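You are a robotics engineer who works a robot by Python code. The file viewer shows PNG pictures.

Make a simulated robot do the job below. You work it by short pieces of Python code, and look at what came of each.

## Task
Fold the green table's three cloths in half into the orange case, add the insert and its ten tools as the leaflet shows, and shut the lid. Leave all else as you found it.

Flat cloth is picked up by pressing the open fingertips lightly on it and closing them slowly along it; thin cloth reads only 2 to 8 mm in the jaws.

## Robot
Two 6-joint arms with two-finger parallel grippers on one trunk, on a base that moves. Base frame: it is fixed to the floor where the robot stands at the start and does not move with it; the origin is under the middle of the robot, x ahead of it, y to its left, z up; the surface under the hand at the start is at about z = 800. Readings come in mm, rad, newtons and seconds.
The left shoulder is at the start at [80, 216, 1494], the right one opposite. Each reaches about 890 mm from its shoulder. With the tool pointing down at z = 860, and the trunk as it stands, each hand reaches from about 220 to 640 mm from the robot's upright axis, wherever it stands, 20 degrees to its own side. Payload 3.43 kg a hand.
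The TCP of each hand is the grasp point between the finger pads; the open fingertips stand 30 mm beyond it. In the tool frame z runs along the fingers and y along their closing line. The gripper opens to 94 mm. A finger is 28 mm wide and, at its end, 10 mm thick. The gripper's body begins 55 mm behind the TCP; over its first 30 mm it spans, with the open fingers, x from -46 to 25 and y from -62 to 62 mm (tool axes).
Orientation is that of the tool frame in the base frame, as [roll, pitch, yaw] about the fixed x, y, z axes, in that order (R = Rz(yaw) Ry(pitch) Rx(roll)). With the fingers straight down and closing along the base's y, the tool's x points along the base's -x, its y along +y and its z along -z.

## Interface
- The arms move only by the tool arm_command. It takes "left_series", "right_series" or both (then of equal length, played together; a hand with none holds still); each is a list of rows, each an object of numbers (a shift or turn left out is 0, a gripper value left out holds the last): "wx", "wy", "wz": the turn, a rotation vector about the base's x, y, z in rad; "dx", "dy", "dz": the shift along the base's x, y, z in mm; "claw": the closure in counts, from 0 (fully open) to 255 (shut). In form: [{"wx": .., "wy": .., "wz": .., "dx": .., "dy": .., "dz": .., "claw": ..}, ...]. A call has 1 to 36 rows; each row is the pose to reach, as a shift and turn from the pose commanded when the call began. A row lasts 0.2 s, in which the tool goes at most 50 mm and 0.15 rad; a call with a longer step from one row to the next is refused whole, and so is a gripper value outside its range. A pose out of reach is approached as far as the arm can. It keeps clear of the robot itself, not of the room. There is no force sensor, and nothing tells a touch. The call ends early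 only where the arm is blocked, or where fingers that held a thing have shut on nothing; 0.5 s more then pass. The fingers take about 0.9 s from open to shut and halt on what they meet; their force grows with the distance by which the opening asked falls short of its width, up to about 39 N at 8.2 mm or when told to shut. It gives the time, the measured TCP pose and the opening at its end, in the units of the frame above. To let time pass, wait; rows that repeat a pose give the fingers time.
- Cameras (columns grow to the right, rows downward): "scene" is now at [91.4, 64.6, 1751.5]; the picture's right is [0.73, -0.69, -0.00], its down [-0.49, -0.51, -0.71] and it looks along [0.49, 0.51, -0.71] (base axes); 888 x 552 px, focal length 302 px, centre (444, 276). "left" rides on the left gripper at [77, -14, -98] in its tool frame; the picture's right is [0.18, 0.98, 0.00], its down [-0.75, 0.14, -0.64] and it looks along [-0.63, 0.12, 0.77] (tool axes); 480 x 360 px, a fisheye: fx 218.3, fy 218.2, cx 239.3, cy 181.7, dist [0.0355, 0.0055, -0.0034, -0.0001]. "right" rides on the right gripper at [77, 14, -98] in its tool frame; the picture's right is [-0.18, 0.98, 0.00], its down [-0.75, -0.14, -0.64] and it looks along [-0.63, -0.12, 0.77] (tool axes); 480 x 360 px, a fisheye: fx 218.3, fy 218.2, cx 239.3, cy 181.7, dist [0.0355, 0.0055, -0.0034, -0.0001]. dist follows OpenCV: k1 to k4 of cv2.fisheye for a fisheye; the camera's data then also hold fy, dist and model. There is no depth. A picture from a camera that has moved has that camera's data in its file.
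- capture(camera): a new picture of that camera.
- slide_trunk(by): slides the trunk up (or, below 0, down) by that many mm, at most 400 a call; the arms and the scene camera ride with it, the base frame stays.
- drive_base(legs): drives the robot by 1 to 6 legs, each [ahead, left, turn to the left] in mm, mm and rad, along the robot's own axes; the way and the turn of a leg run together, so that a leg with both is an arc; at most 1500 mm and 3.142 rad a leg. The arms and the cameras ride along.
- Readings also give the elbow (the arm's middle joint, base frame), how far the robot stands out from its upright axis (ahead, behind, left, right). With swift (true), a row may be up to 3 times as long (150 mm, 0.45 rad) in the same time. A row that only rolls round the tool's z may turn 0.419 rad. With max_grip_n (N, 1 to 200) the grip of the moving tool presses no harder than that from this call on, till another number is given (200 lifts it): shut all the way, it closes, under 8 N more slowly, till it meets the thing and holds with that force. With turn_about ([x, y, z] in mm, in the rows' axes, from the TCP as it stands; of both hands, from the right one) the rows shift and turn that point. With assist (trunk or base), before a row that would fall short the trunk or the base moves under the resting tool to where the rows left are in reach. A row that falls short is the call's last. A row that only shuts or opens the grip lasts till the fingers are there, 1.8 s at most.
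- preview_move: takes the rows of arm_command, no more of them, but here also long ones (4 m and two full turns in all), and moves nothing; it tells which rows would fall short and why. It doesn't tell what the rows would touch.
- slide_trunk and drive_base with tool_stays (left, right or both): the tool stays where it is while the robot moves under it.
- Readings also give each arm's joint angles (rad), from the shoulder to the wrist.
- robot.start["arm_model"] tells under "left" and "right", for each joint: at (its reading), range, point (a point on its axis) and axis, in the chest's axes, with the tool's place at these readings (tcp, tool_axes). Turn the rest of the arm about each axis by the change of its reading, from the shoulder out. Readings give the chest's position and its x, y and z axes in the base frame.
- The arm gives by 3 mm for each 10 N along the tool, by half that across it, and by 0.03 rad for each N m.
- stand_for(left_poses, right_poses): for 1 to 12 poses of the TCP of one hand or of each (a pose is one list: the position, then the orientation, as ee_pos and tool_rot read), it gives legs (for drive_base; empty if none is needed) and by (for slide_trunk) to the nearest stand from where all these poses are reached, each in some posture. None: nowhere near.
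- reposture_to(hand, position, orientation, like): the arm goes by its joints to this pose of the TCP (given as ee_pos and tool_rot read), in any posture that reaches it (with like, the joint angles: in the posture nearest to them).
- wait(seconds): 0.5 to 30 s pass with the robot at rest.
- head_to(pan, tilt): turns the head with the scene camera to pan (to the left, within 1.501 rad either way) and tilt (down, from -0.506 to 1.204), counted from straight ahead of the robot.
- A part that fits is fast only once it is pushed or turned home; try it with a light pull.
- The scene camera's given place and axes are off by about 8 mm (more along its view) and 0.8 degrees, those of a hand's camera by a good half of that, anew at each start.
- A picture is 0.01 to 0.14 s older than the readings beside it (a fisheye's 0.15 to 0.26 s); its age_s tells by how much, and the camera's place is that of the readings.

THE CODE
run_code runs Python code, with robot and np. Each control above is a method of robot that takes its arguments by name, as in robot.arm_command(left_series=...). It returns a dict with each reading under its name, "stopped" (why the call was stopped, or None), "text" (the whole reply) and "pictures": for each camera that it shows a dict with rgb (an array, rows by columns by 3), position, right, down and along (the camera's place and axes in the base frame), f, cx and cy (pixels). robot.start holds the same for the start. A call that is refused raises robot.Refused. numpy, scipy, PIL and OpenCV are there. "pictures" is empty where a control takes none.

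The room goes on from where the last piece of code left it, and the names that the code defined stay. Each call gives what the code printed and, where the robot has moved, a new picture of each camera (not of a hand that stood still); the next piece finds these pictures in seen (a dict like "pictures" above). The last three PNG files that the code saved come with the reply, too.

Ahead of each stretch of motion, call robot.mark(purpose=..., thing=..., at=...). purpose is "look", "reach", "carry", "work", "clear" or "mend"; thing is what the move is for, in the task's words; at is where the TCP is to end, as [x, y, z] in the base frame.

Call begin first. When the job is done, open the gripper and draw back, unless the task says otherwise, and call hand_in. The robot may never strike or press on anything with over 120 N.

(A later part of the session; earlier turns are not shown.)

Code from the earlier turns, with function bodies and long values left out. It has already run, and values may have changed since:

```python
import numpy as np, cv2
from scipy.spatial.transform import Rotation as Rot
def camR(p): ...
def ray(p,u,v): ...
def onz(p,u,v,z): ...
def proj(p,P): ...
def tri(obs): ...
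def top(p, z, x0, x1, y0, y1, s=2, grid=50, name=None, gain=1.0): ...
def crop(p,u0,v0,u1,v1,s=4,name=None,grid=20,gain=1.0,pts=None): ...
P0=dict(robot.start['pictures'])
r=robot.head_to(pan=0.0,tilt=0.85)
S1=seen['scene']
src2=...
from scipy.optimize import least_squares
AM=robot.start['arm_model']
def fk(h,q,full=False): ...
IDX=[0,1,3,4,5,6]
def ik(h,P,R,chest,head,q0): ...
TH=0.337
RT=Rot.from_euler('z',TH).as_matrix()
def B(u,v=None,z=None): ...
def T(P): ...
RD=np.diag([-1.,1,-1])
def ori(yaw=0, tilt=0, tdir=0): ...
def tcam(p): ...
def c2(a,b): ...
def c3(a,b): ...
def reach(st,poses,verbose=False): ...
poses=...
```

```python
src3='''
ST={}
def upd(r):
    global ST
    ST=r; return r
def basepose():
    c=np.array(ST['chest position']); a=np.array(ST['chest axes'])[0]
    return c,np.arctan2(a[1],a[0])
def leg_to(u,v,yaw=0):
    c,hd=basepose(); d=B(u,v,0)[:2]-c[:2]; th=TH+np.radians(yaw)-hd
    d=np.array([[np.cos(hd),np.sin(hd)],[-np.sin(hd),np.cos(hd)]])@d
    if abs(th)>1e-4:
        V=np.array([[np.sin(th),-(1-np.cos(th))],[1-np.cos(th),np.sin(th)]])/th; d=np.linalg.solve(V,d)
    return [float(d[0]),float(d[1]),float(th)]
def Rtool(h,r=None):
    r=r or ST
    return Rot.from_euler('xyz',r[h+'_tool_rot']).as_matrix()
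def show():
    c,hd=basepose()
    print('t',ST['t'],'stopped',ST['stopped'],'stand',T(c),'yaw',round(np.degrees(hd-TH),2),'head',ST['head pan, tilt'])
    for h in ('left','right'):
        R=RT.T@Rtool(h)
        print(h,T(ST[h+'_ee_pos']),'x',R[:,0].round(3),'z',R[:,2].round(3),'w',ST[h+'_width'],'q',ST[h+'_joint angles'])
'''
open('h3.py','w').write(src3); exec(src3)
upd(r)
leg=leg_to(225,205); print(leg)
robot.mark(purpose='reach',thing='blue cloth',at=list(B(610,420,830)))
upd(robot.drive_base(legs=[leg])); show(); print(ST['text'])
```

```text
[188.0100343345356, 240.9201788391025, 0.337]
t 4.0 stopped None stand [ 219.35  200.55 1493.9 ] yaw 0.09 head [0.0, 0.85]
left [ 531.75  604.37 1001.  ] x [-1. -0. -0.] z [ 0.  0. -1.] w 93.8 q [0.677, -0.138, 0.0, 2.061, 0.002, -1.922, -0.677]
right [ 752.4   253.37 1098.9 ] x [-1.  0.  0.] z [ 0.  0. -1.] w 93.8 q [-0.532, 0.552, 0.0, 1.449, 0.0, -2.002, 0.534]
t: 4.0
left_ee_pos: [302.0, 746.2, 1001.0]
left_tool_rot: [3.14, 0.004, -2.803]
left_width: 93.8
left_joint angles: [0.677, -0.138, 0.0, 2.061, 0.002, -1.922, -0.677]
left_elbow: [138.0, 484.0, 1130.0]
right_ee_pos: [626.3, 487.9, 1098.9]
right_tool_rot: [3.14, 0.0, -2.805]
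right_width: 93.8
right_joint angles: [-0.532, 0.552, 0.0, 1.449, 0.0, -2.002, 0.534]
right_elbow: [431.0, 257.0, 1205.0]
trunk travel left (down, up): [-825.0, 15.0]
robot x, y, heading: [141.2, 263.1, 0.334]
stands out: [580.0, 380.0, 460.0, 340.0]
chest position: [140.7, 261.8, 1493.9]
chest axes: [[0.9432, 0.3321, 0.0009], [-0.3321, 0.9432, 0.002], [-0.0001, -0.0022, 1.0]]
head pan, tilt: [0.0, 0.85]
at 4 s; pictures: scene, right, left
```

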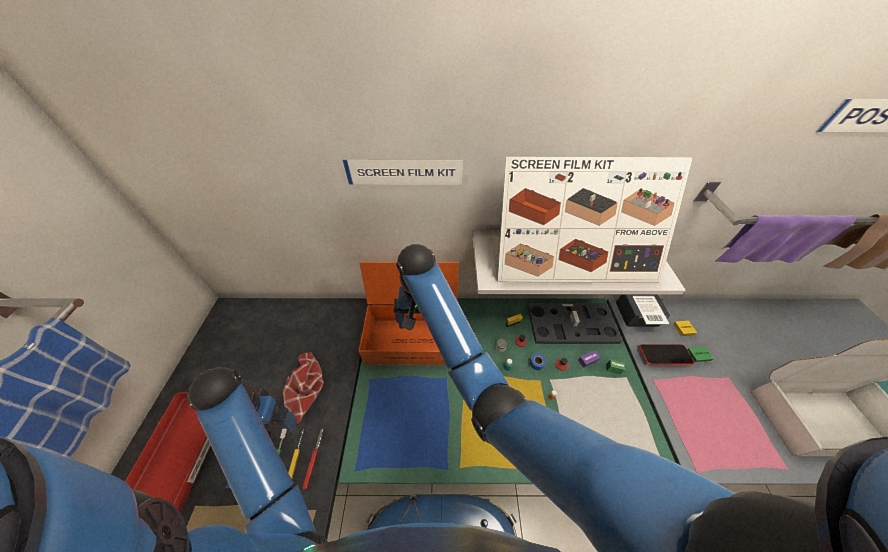

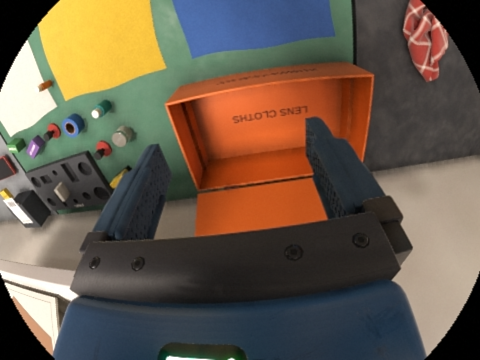

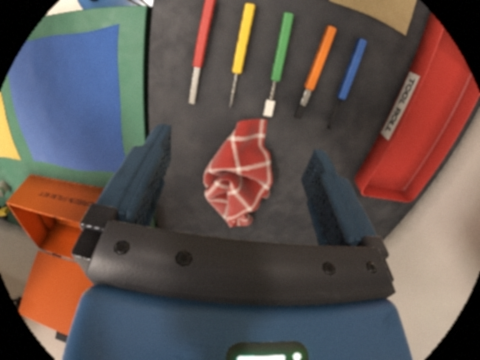

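```python
src4='''
def cap(c,n=4):
    ims=[]
    for i in range(n):
        r=robot.capture(camera=c); p=r['pictures'][c]; ims.append(p['rgb'].astype(np.float32))
    p=dict(p); p['rgb']=np.mean(ims,0).round().astype(np.uint8); p['cam']=c
    upd(r) if 'chest position' in r else None
    return p
'''
open('h4.py','w').write(src4); exec(src4)
S2=cap('scene',6); R2=cap('right'); L2=cap('left')
show()
crop(S2,495,150,700,290,s=7,name='a.png',grid=0)
crop(S2,340,250,680,490,s=4,name='b.png',gain=1.4)
crop(R2,0,0,400,260,s=4,name='c.png',gain=1.3)
```

```text
t 4.0 stopped None stand [ 219.35  200.55 1493.9 ] yaw 0.09 head [0.0, 0.85]
left [ 531.75  604.37 1001.  ] x [-1. -0. -0.] z [ 0.  0. -1.] w 93.8 q [0.677, -0.138, 0.0, 2.061, 0.002, -1.922, -0.677]
right [ 752.4   253.37 1098.9 ] x [-1.  0.  0.] z [ 0.  0. -1.] w 93.8 q [-0.532, 0.552, 0.0, 1.449, 0.0, -2.002, 0.534]
at 4 s; pictures: a.png, b.png, c.png
```

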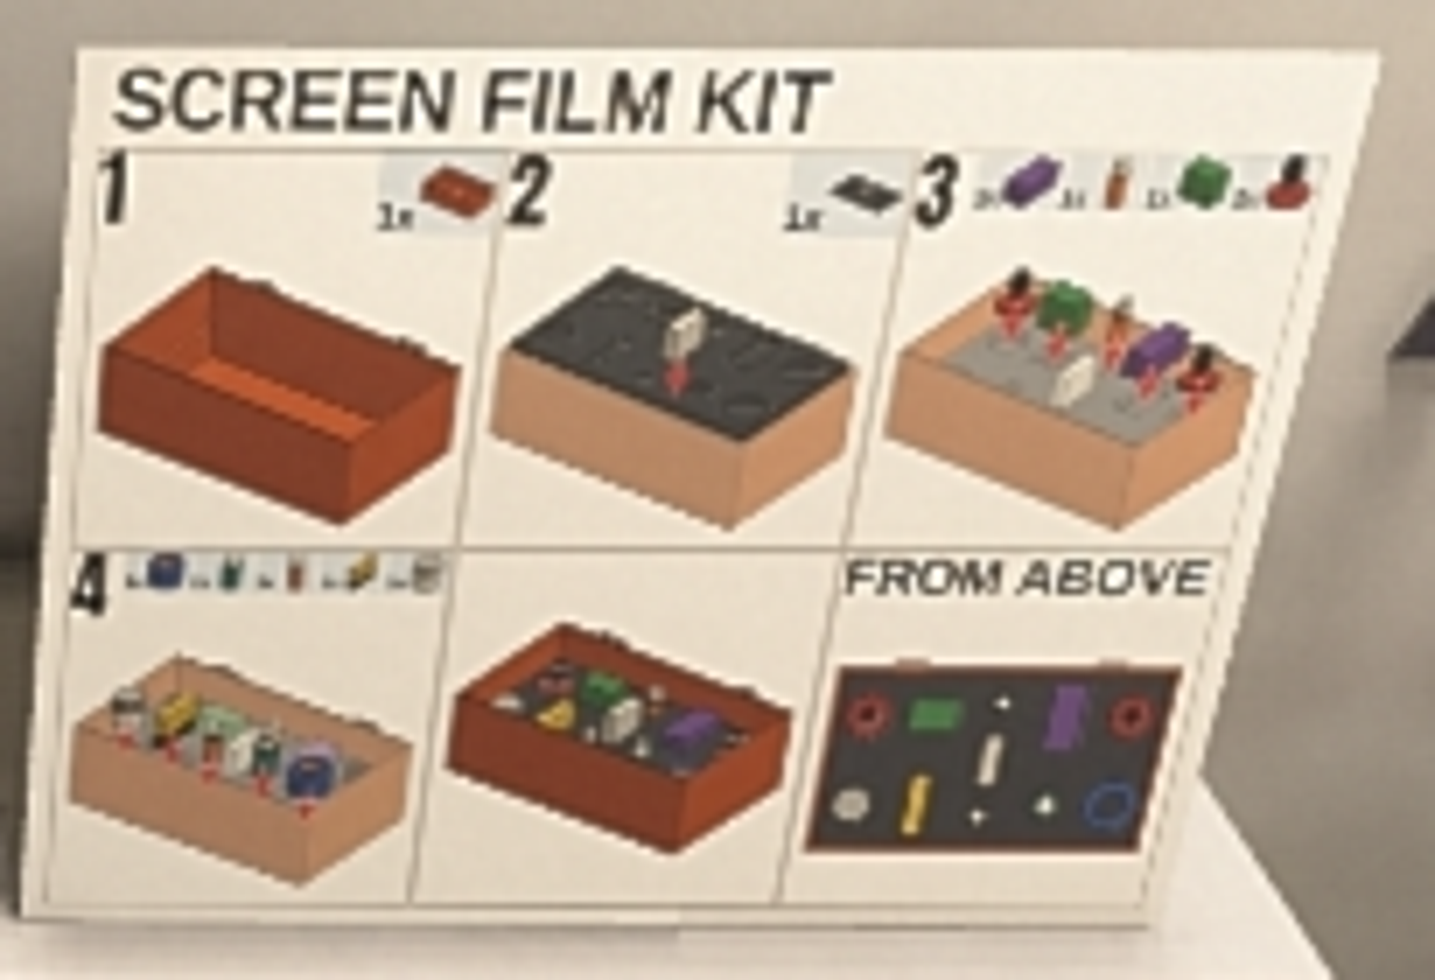

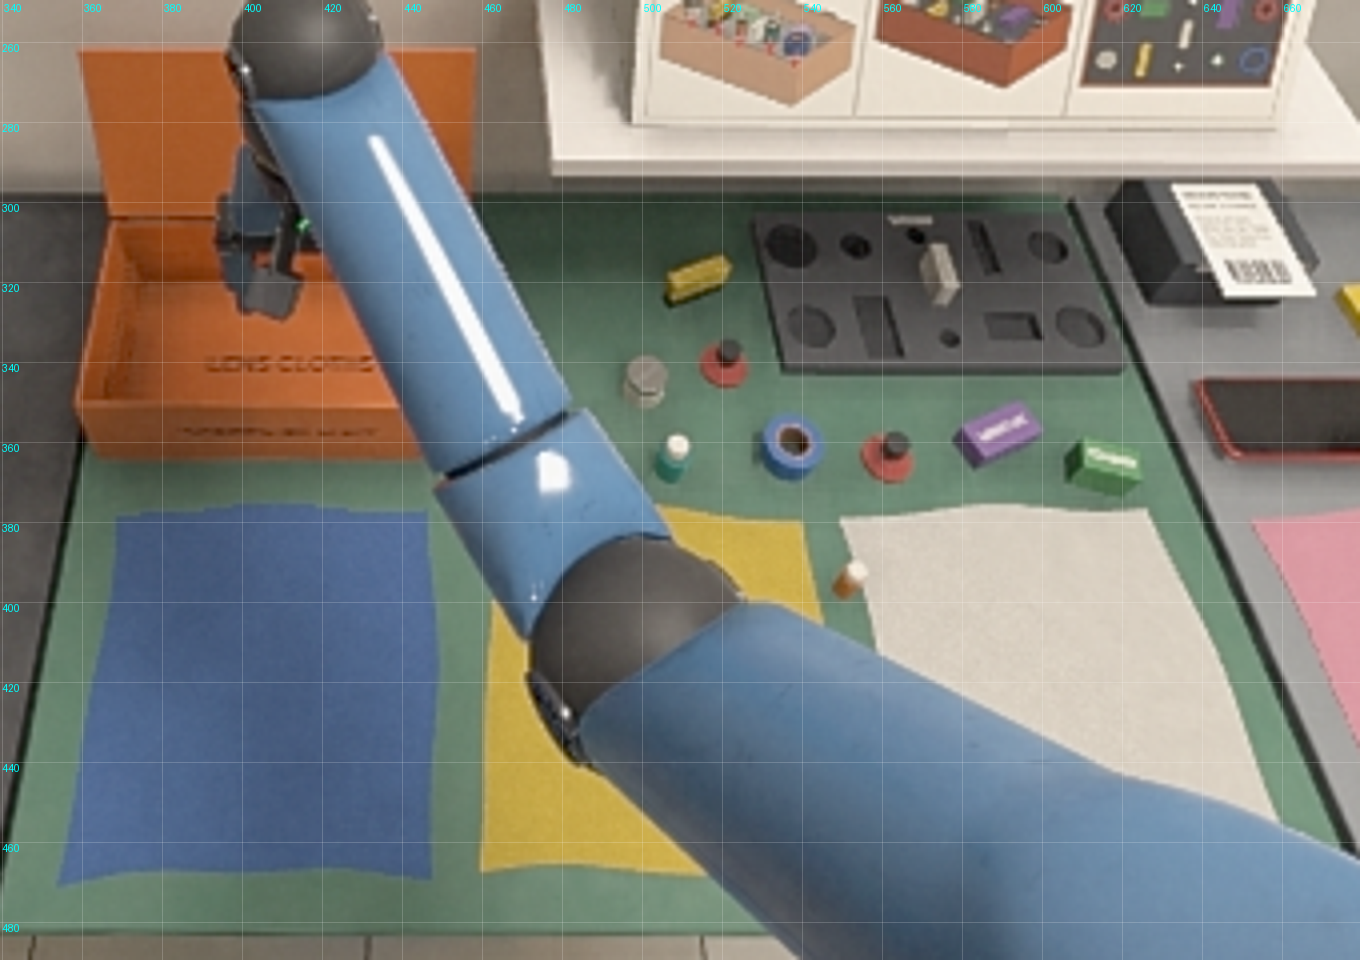

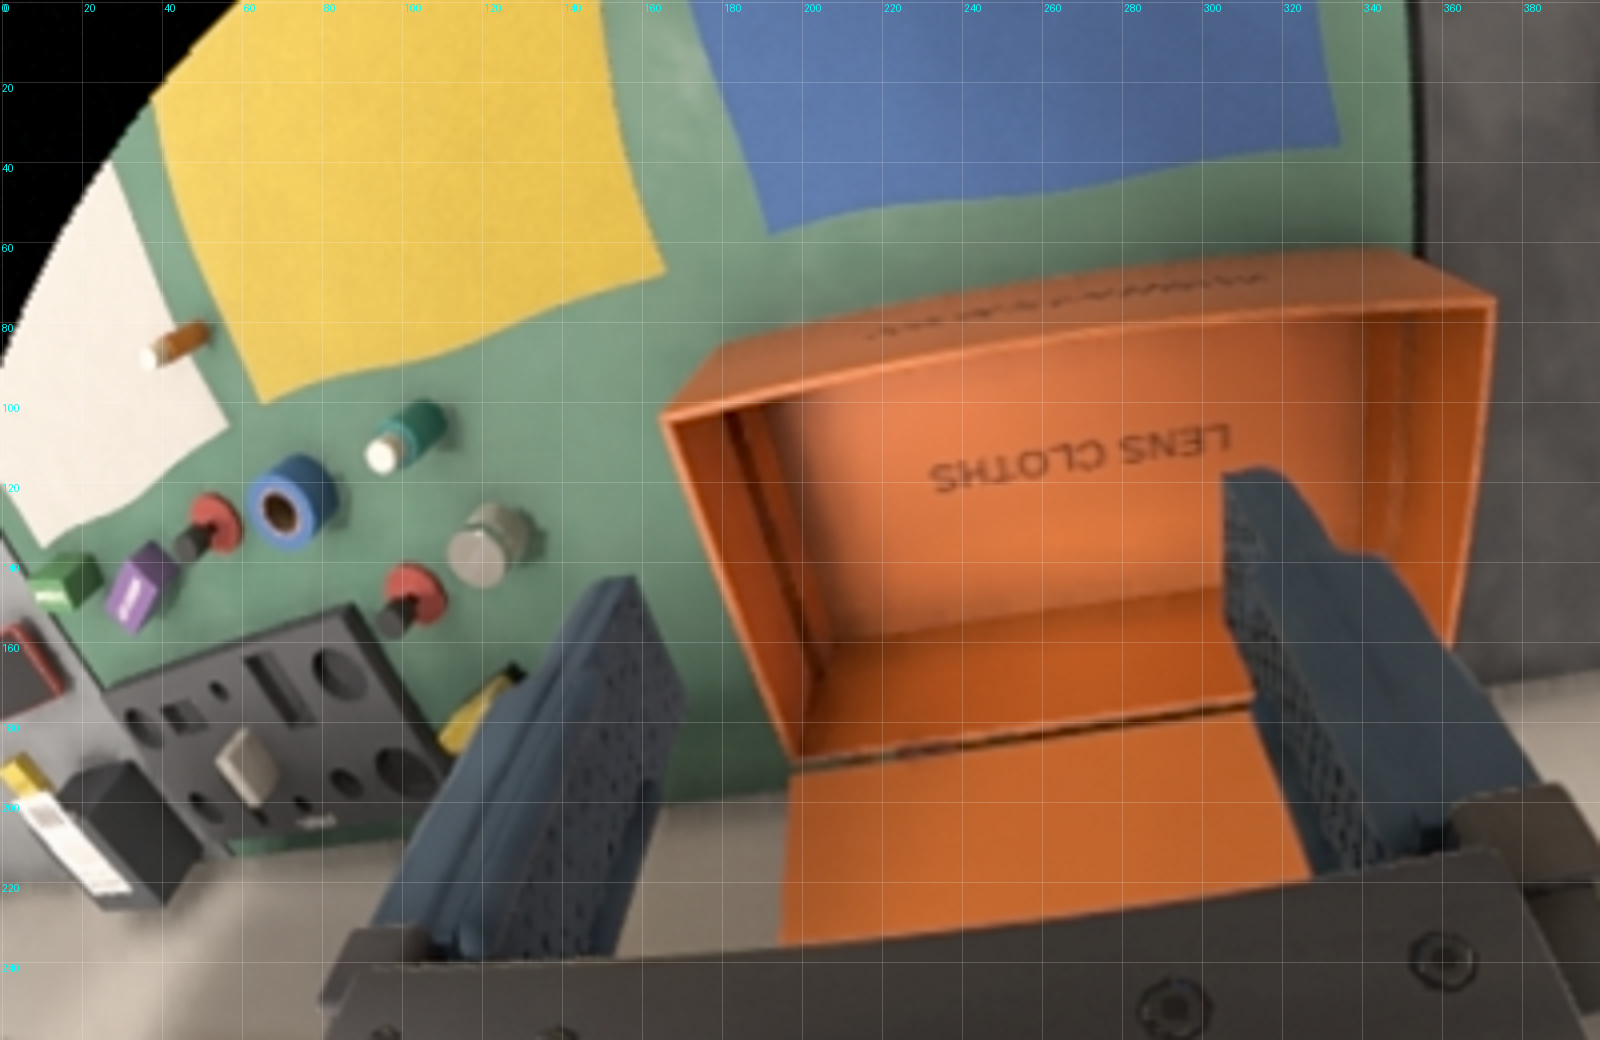

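```python
crop(L2,0,0,240,340,s=4,name='a.png',gain=1.3)
crop(S1,230,320,530,460,s=5,name='b.png',gain=1.3)
crop(P0['scene'],400,330,700,500,s=5,name='c.png',gain=1.3)
```

```text
at 4 s; pictures: a.png, b.png, c.png
```

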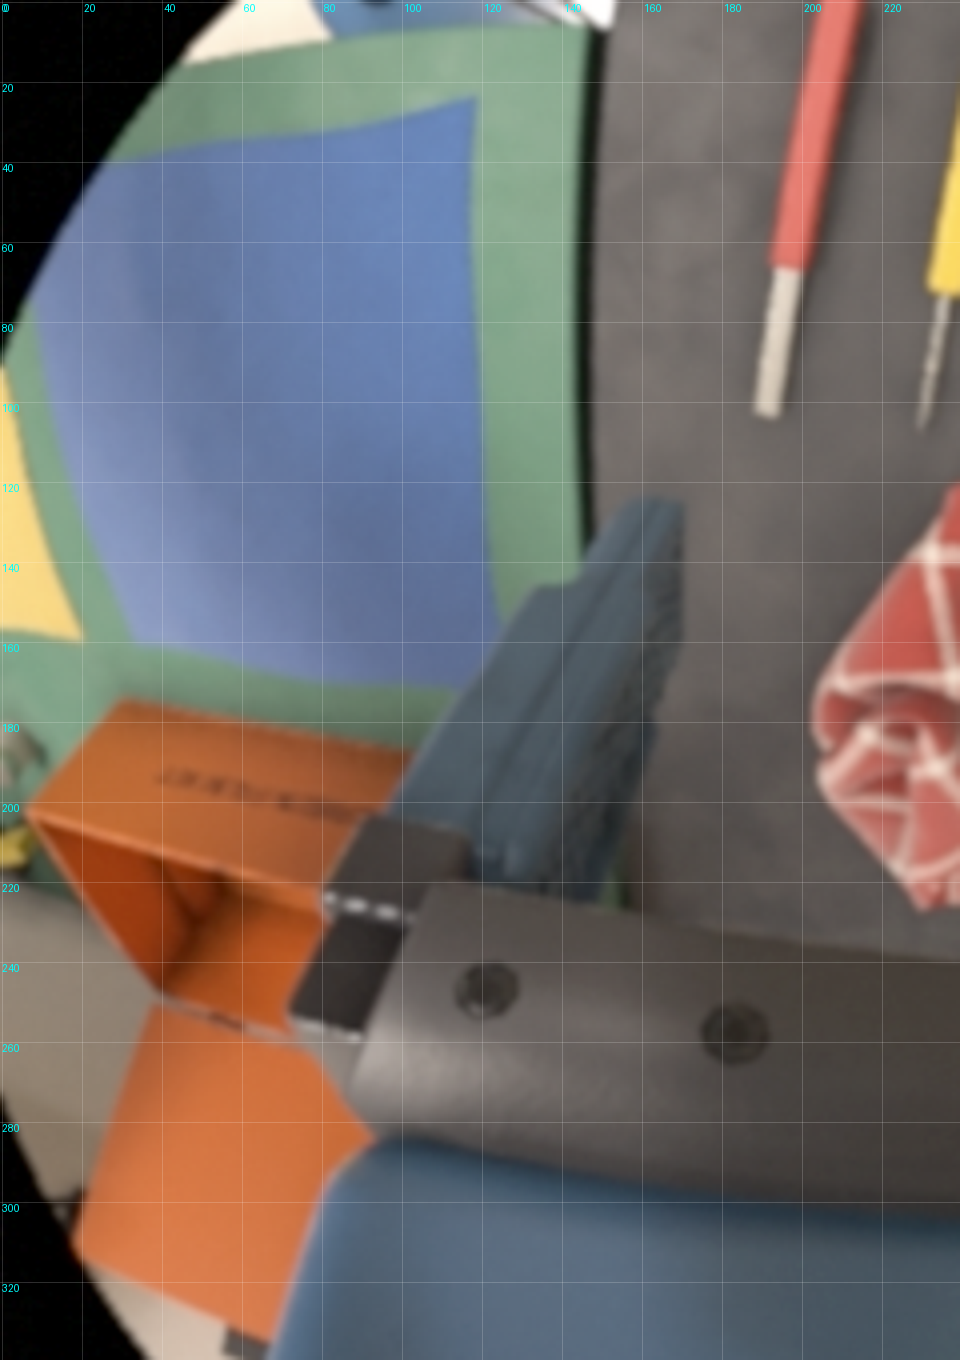

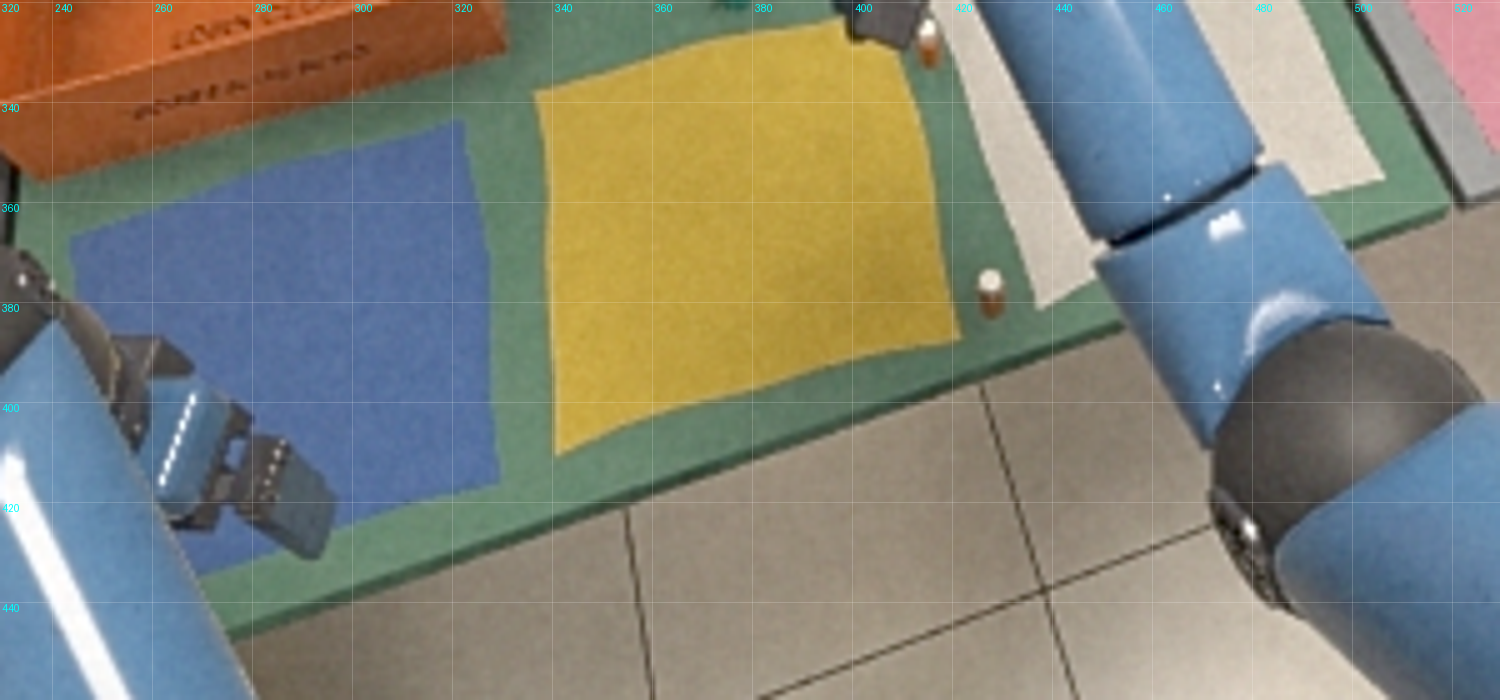

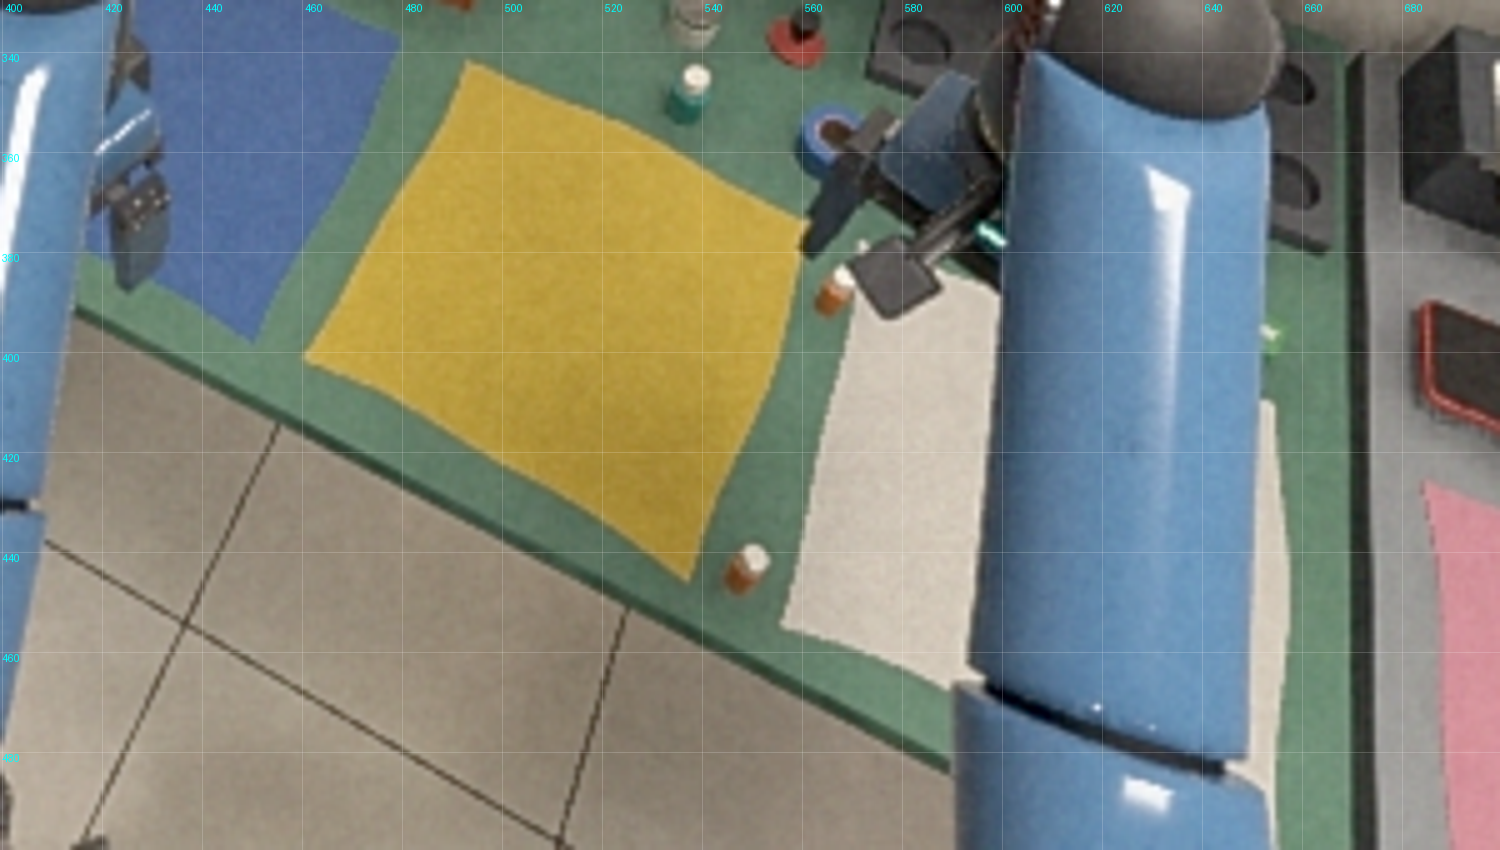

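```python
PIC={'S0':dict(P0['scene'],cam='scene'),'S1':dict(S1,cam='scene'),'S2':S2,'R0':dict(P0['right'],cam='right'),'L0':dict(P0['left'],cam='left'),'R2':R2,'L2':L2}
OBS=[]
def add(pic,u0,v0,s,**pts):
    for n,(a,b) in pts.items(): OBS.append((n,pic,u0+a/s-.5,v0+b/s-.5))
add('S0',400,330,5,c_bFR=(402,38),c_bNR=(253,346),c_yFL=(467,59),c_yNL=(302,358),c_yNR=(690,584),c_wNL=(779,627),vial1=(754,558),teal=(697,77))
add('S0',400,205,4,kFRb=(376,508),kFRt=(390,447),kFLt=(86,331),kFLb=(88,394),lidL=(187,67),lidR=(497,161),shelf=(503,228),iFL=(694,553))
add('S1',230,320,5,c_bFR=(464,119),c_bFL=(68,238),c_bNR=(501,484),c_yFL=(534,91),c_yNL=(556,457),c_yNR=(962,339),c_wNL=(1037,310),c_wNR=(1387,178),vial1=(990,280))
add('S1',180,90,4,kFRb=(606,961),kFRt=(573,904),kFLt=(170,1009),kFLb=(236,1064),lidL=(81,675),lidR=(490,588),c_wFR=(1184,837),teal=(782,891),shelf=(528,641),kBLt=(192,843),kBRt=(561,757))
add('S2',340,250,4,c_bFR=(427,512),c_bFL=(116,517),c_bNR=(432,879),c_bNL=(58,886),c_yFR=(803,522),c_yNL=(480,871),c_wFL=(839,517),c_wFR=(1147,508),kFLt=(76,404),kFLb=(98,460),lidL=(78,50),lidR=(476,48),teal=(678,444),vial2=(856,570),shelf=(553,160),iFL=(782,368),iFR=(1124,368),kBLt=(111,222),tape=(794,439),cup1=(729,349),cup2=(896,443))
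add('R0',0,0,3,c_bFR=(1229,290),c_yFL=(1178,318),c_yFR=(865,440),c_yNR=(702,91),c_wFL=(829,461),c_wFR=(560,593),c_wNR=(342,371),c_wNL=(625,141),kFRb=(1198,356),kFRt=(1276,421),lidR=(1366,783),vial1=(672,139),vial2=(814,424),kBRt=(1267,585),tape=(901,517),cup2=(798,560))
add('L0',0,0,3,c_bFR=(659,688),c_bNR=(551,372),c_bNL=(1049,302),c_yFL=(597,698),c_yNR=(163,454),c_wNL=(122,471))
add('R2',0,0,4,c_bFR=(768,236),c_bFL=(1341,147),c_yFL=(666,272),c_yFR=(263,404),c_wFL=(230,426),c_wFR=(42,548),kFRb=(722,346),kFRt=(660,416),kFLt=(1496,299),kFLb=(1400,250),teal=(381,456),vial2=(150,358),kBRt=(792,764),tape=(281,510),cup1=(391,625),cup2=(186,549))
add('L2',0,0,4,c_bNL=(477,96),c_bFR=(137,644),c_yFL=(85,642),kFRb=(124,699),kFRt=(24,812),lidR=(72,1250))
src5='''
CAL={c:np.zeros(6) for c in ('scene','left','right')}
def cal(p,x=None):
    x=CAL[p['cam']] if x is None else x
    R=camR(p); U,_,Vt=np.linalg.svd(R); R=U@Vt
    q=dict(p); q['position']=np.array(p['position'])+R.T@x[:3]
    R2=Rot.from_rotvec(x[3:]).as_matrix()@R
    q['right'],q['down'],q['along']=R2
    return q
def tc(p): return tcam(cal(p))
def ba(verbose=True,zprior=(801,5)):
    global PTS,ZT
    names=sorted({o[0] for o in OBS if sum(o2[0]==o[0] for o2 in OBS)>1})
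    obs=[o for o in OBS if o[0] in names]
    X0=[tri([(cal(PIC[p]),u,v) for n,p,u,v in obs if n==m])[0] for m in names]
    cams=['scene','left','right']; pics=sorted({o[1] for o in obs})
    ix={p:([names.index(o[0]) for o in obs if o[1]==p],np.array([o[2:] for o in obs if o[1]==p])) for p in pics}
    pl=[i for i,n in enumerate(names) if n.startswith('c_')]
    def f(x,raw=False):
        C={c:x[6*i:6*i+6]*[1,1,1,.001,.001,.001] for i,c in enumerate(cams)}; X=x[19:19+3*len(names)].reshape(-1,3); E=x[19+3*len(names):].reshape(-1,6); res=[]; d={}
        for j,p in enumerate(pics):
            e=proj(cal(PIC[p],C[PIC[p]['cam']]+E[j]*[1,1,1,.001,.001,.001]),X[ix[p][0]])-ix[p][1]; d[p]=e; res.append(e.ravel()/.4)
        if raw: return d
        for c in cams:
            s=1 if c=='scene' else .6
            res.append(C[c]/(np.array([5,5,8,.009,.009,.009])*s))
        res.append((E/[.4,.4,.4,.7,.7,.7]).ravel())
        res.append((X[pl,2]-x[18])/.5); res.append([(x[18]-zprior[0])/zprior[1]])
        return np.concatenate(res)
    x0=np.r_[np.concatenate([CAL[c]*[1,1,1,1000,1000,1000] for c in cams]),801,np.ravel(X0),np.zeros(6*len(pics))]
    s=least_squares(f,x0,loss='soft_l1',f_scale=2)
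    sd=np.sqrt(np.diag(np.linalg.inv(s.jac.T@s.jac)))
    for i,c in enumerate(cams):
        CAL[c]=s.x[6*i:6*i+6]*[1,1,1,.001,.001,.001]; print(c,s.x[6*i:6*i+6],'sd',sd[6*i:6*i+6])
    ZT=s.x[18]; print('cloth z',ZT,sd[18])
    PTS={n:T(s.x[19+3*i:22+3*i]) for i,n in enumerate(names)}
    d=f(s.x,True)
    for p in pics:
        print(p,'rms',np.sqrt((d[p]**2).mean()).round(2),[(names[i],e.round(1)) for i,e in zip(ix[p][0],d[p]) if np.abs(e).max()>1.0])
    if verbose:
        for n in names: print(n,PTS[n].round(1))
'''
open('h5.py','w').write(src5); exec(src5)
ba()
```

```text
scene [ 9.32  2.   -4.09  8.45 -1.2   0.9 ] sd [2.35 3.11 2.46 2.77 2.18 1.87]
left [-3.62 -3.13 -0.38 -0.72  0.61 -2.03] sd [1.67 2.02 2.37 3.   2.31 1.99]
right [ 1.79  1.92  4.57  3.09 -7.84 -3.57] sd [1.75 2.12 2.43 3.3  2.07 1.7 ]
cloth z 805.4858005203916 2.662999011264089
L0 rms 0.23 []
L2 rms 0.17 []
R0 rms 0.19 []
R2 rms 0.41 [('kFLb', array([-1.9, -0.1]))]
S0 rms 0.31 []
S1 rms 0.38 [('kFLb', array([-1.6,  0.7]))]
S2 rms 0.28 []
c_bFL [712.7 432.4 805.5]
c_bFR [716.8 183.2 805.4]
c_bNL [461.4 429.1 805.5]
c_bNR [466.3 182.2 805.4]
c_wFL [ 711.3 -143.3  805.6]
c_wFR [ 718.6 -391.   805.4]
c_wNL [ 459.5 -148.8  805.6]
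c_wNR [ 468.8 -398.2  805.4]
c_yFL [721.2 134.7 805.8]
c_yFR [ 708.1 -113.4  805.4]
c_yNL [470.8 150.  805.5]
c_yNR [457.5 -98.2 805.4]
cup1 [842.3 -71.  841.4]
cup2 [ 759.3 -193.3  837.1]
iFL [ 837.  -120.4  819.7]
kBLt [926.8 452.2 905.8]
kBRt [926.6 148.4 903.4]
kFLb [760.4 455.4 807.3]
kFLt [759.2 451.6 903.8]
kFRb [760.7 148.7 805.8]
kFRt [759.4 148.2 901.6]
lidL [ 970.9  453.6 1070.9]
lidR [ 967.   147.5 1073.6]
shelf [ 805.3  105.9 1145.2]
tape [ 763.7 -112.4  831.4]
teal [751.6 -14.3 850.9]
vial1 [ 471.2 -122.1  845.9]
vial2 [ 655.7 -134.   845.8]
at 4 s; pictures: none, as the robot has not moved
```

```python
src6='''
from scipy.interpolate import PchipInterpolator
from scipy.spatial.transform import Slerp
CLAW={'left':0,'right':0}
def claw_of(w): return float(np.clip(255*(1-w/94.),0,255))
def here(h): return T(ST[h+'_ee_pos'])
def W(p,R=None,w=None,v=45,rot=.14): return dict(p=np.array(p,float),R=R,w=w,v=v,rot=rot)
def plan(left=None,right=None,start=None,ramp=2.0):
    H={h:x for h,x in (('left',left),('right',right)) if x}
    K=len(next(iter(H.values()))); D={}
    for h,ws in H.items():
        p0,R0=(start[h] if start and h in start else (here(h),Rtool(h)))
        P=[p0];Rs=[R0];C=[CLAW[h]]
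        for w in ws:
            P.append(w['p']);Rs.append(Rs[-1] if w['R'] is None else w['R']);C.append(C[-1] if w['w'] is None else claw_of(w['w']))
        D[h]=(np.array(P),Rot.from_matrix(np.array(Rs)),np.array(C,float))
    seg=[]
    for k in range(K):
        c=.3
        for h,(P,Rs,C) in D.items():
            c=max(c,np.linalg.norm(P[k+1]-P[k])/45,(Rs[k+1]*Rs[k].inv()).magnitude()/.14*.6)
        seg.append(c)
    t=np.r_[0,np.cumsum(seg)]; td=np.linspace(0,t[-1],1500); k=np.clip(np.searchsorted(t,td[1:])-1,0,K-1)
    F={};cost=np.zeros(len(td)-1)+1e-6
    for h,(P,Rs,C) in D.items():
        fp=PchipInterpolator(t,P) if K>1 else (lambda x,P=P:P[0]+np.outer(np.asarray(x)/t[-1],P[1]-P[0]))
        fr=Slerp(t,Rs); F[h]=(fp,fr,C)
        v=np.array([w['v'] for w in H[h]])[k]; ro=np.array([w['rot'] for w in H[h]])[k]; rr=fr(td)
        cost=np.maximum(cost,np.linalg.norm(np.diff(fp(td),axis=0),axis=1)/v)
        cost=np.maximum(cost,(rr[1:]*rr[:-1].inv()).magnitude()/ro)
        cost=np.maximum(cost,np.abs(np.diff(np.interp(td,t,C)))/55)
    s=np.r_[0,np.cumsum(cost)]; tot=s[-1]; n=1
    while True:
        i=np.arange(n)+.5; sp=np.minimum(1,np.minimum(i,n-i)/ramp) if ramp else np.ones(n)
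        if sp.sum()>=tot: break
        n+=1
    ts=np.clip(np.interp(np.cumsum(sp)/sp.sum()*tot,s,td),0,t[-1]); out={}
    for h,(fp,fr,C) in F.items():
        P,Rs,_=D[h]; pp=fp(ts); rr=fr(ts); cc=np.interp(ts,t,C)
        out[h]=dict(p=pp,R=rr,c=cc,p0=P[0],R0=Rs[0])
    return out
def rows_of(pl,i0=0,i1=None):
    kw={}
    for h,d in pl.items():
        p0,R0=(d['p0'],d['R0']) if i0==0 else (d['p'][i0-1],d['R'][i0-1])
        rows=[]
        for i in range(i0,min(i1 or 999,len(d['p']))):
            dp=RT@(d['p'][i]-p0); w=(d['R'][i]*R0.inv()).as_rotvec()
            rows.append(dict(dx=float(dp[0]),dy=float(dp[1]),dz=float(dp[2]),wx=float(w[0]),wy=float(w[1]),wz=float(w[2]),claw=int(round(d['c'][i]))))
        kw[h+'_series']=rows
    return kw
def nrows(pl): return len(next(iter(pl.values()))['p'])
def check(pl,stand=None,q0=None,step=1):
    c,hd=basepose()
    if stand is not None: c,hd=B(stand[0],stand[1],stand[3]),TH+np.radians(stand[2])
    for h,d in pl.items():
        q=np.array(ST[h+'_joint angles'] if q0 is None else q0[h]);E=[];Q=[]
        for i in list(range(0,len(d['p']),step)):
            q,e=ik(h,RT@d['p'][i],d['R'][i].as_matrix(),c,hd,q);E.append(e);Q.append(q)
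        Q=np.array(Q)
        print(h,'rows',len(d['p']),'max err',round(max(E),1),'at',int(np.argmax(E))*step,'qmin',Q.min(0),'qmax',Q.max(0))
def pv(pl):
    r=robot.preview_move(**rows_of(pl,0,36)); print(r['text'][:700])
CMD={}
def run(pl,**k):
    n=nrows(pl); parts=int(np.ceil(n/36)); m=int(np.ceil(n/parts))
    for i in range(0,n,m):
        r=upd(robot.arm_command(**rows_of(pl,i,i+m),**k))
        if r['stopped']: print('STOPPED',r['stopped']); print(r['text'][:600]); break
    for h,d in pl.items():
        CLAW[h]=int(round(d['c'][-1])); CMD[h]=(d['p'][-1],d['R'][-1].as_matrix())
    return r
def grip(n=1,**kw):
    k={}
    if 'max_grip_n' in kw: k['max_grip_n']=kw.pop('max_grip_n')
    for h,w in kw.items():
        c=claw_of(w); k[h+'_series']=[dict(claw=int(round(CLAW[h]+(c-CLAW[h])*(i+1)/n))) for i in range(n)]; CLAW[h]=int(round(c))
    return upd(robot.arm_command(**k))
def mark(purpose,thing,p): robot.mark(purpose=purpose,thing=thing,at=[float(x) for x in B(p)])
'''
open('h6.py','w').write(src6); exec(src6)
def pinch_pts(c,inset=22):
    FL,FR,NL,NR=[PTS['c_'+c+k] for k in ('FL','FR','NL','NR')]
    a=(FL+NL)/2;b=(FR+NR)/2;d=(a-b)/np.linalg.norm(a-b)
    return a-d*inset,b+d*inset,np.degrees(np.arctan2(-d[0],d[1]))
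a,b,yw=pinch_pts('b'); print(a,b,yw)
pl=plan(left=[W([a[0],a[1],985],ori(-90+yw),50)],right=[W([b[0],b[1],985],ori(90+yw),50)])
check(pl); pv(pl)
```

```text
[587.45 408.72 805.45] [591.16 204.69 805.42] 1.0425679463396196
left rows 14 max err 0.0 at 9 qmin [-0.03 -0.21  0.    2.04  0.   -1.92 -1.53] qmax [ 0.67 -0.14  0.    2.1   0.   -1.87 -0.7 ]
right rows 14 max err 0.0 at 1 qmin [-0.64  0.04  0.    1.46  0.   -2.   -0.94] qmax [-0.53  0.54  0.    1.83  0.   -1.87  0.5 ]
every row is in reach
at 4 s; pictures: scene
```

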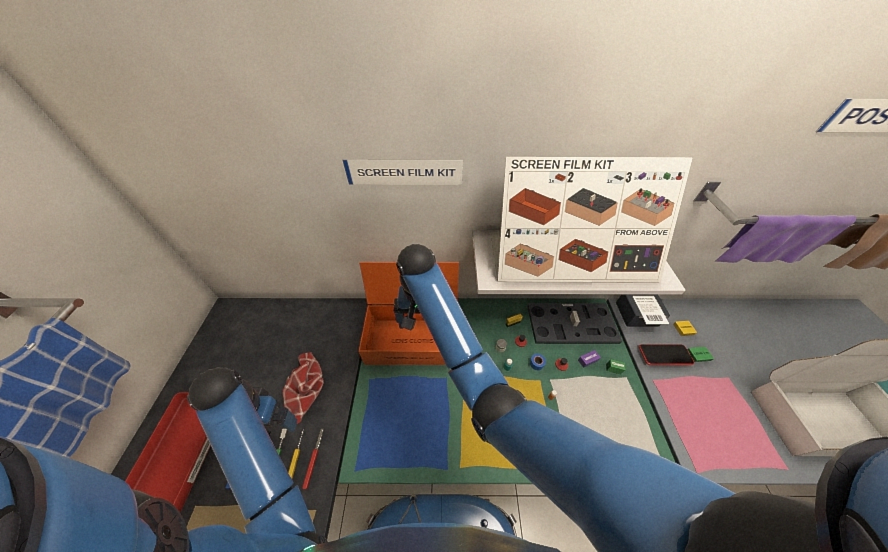

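```python
mark('reach','blue cloth',[a[0],a[1],834])
run(pl); show()
R3=cap('right');L3=cap('left');S3=cap('scene')
upd(robot.slide_trunk(by=-85)); show()
R4=cap('right');L4=cap('left');S4=cap('scene')
crop(L3,0,0,480,280,s=3,name='a.png',gain=1.2,pts=None)
crop(R3,0,0,480,280,s=3,name='b.png',gain=1.2)
```

```text
t 7.9 stopped None stand [ 221.15  204.16 1493.9 ] yaw 0.1 head [0.0, 0.852]
left [587.82 411.16 984.5 ] x [-0.02  1.    0.  ] z [ 0.  0. -1.] w 51.0 q [-0.035, -0.176, 0.0, 2.047, -0.003, -1.873, -1.518]
right [591.65 206.48 984.2 ] x [ 0.02 -1.    0.  ] z [ 0.01  0.   -1.  ] w 51.0 q [-0.644, 0.03, 0.0, 1.836, -0.003, -1.861, -0.942]
t 9.5 stopped None stand [ 221.02  204.1  1408.7 ] yaw 0.1 head [0.0, 0.852]
left [588.22 410.81 900.  ] x [-0.02  1.    0.  ] z [ 0.  0. -1.] w 51.0 q [-0.037, -0.175, 0.0, 2.049, -0.003, -1.874, -1.517]
right [592.32 206.88 900.7 ] x [ 0.02 -1.    0.  ] z [ 0.01  0.   -1.  ] w 51.0 q [-0.644, 0.031, 0.0, 1.838, -0.003, -1.866, -0.942]
at 9 s; pictures: scene, right, left, a.png, b.png
```

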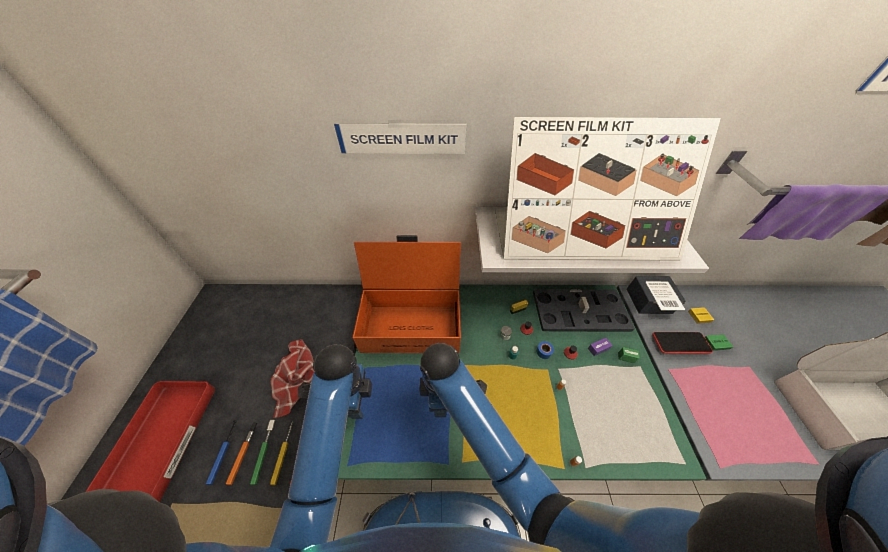

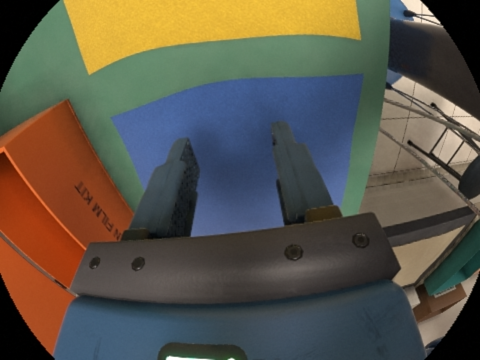

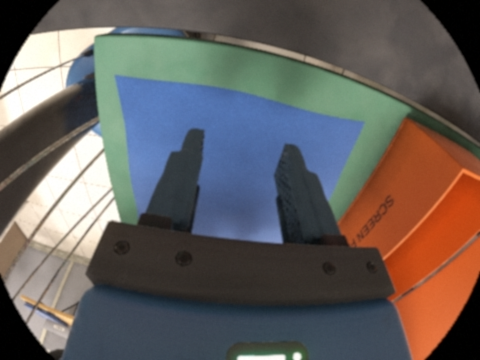

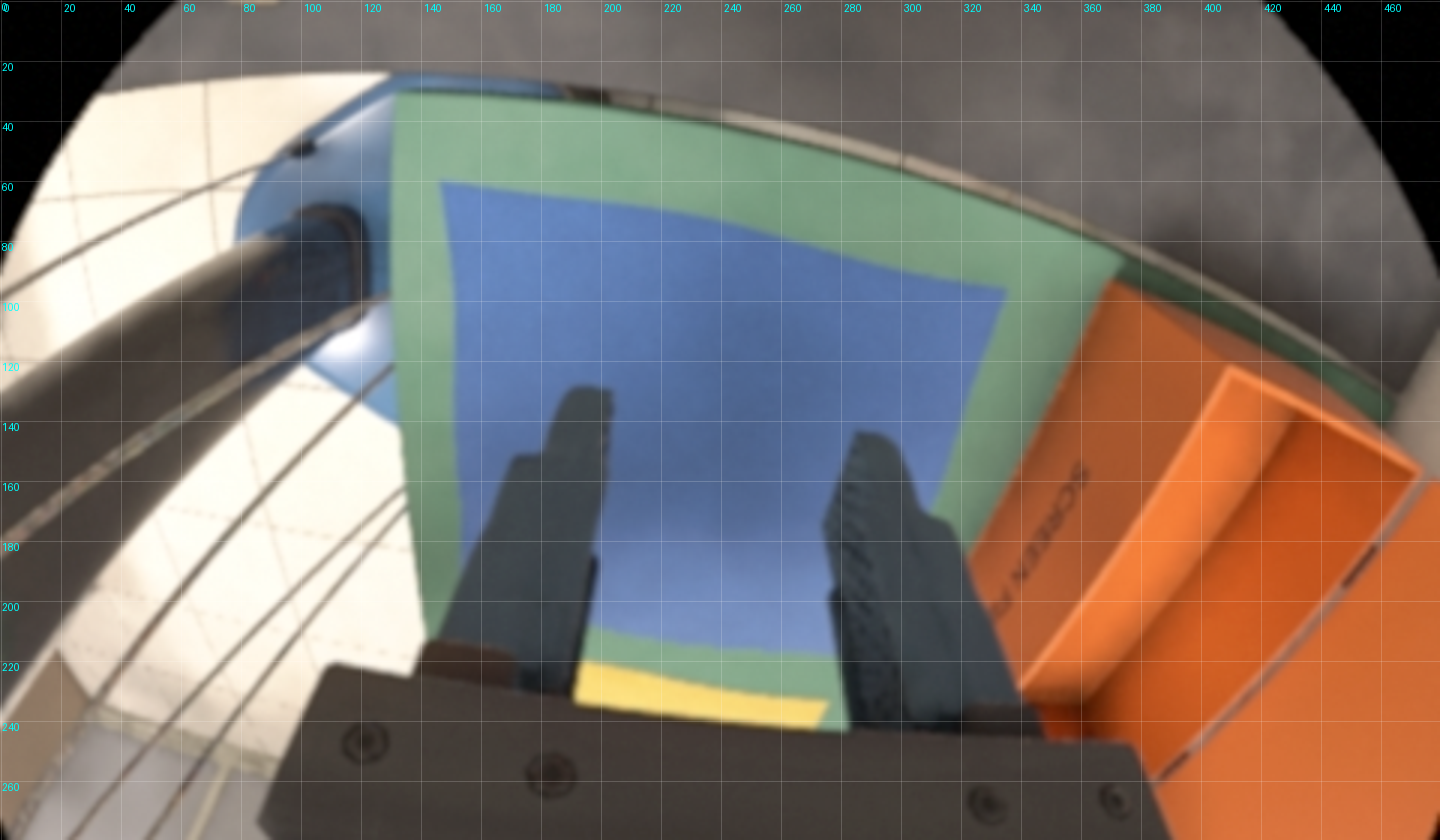

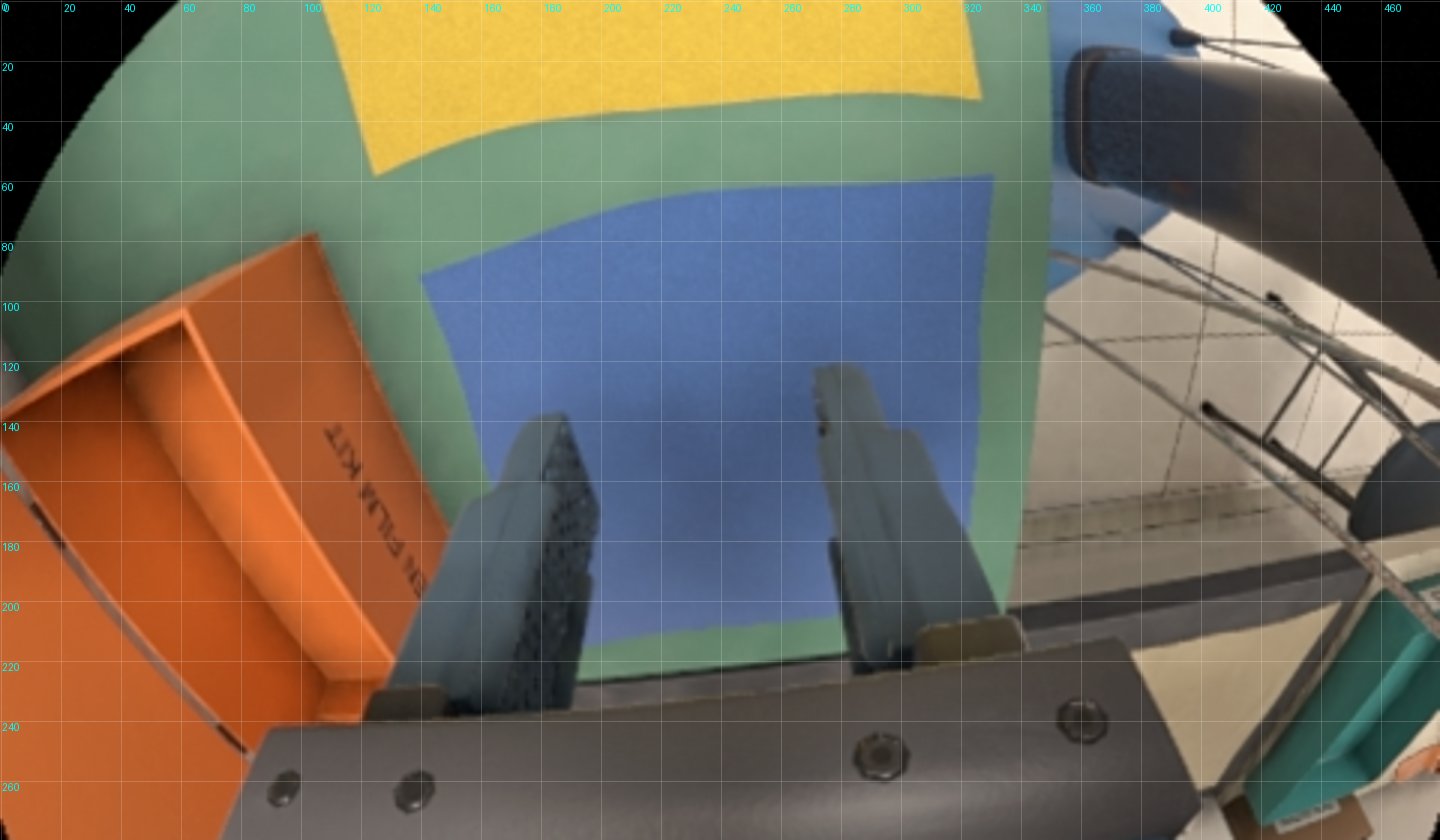

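```python
crop(L4,0,0,480,280,s=3,name='a.png',gain=1.2,pts=None)
crop(R4,0,0,480,280,s=3,name='b.png',gain=1.2)
crop(S4,330,230,710,480,s=4,name='c.png',gain=1.3)
r=robot.capture(camera='left'); print(r.keys())
```

```text
dict_keys(['stopped', 'text', 'taken', 'pictures'])
at 9 s; pictures: a.png, b.png, c.png
```

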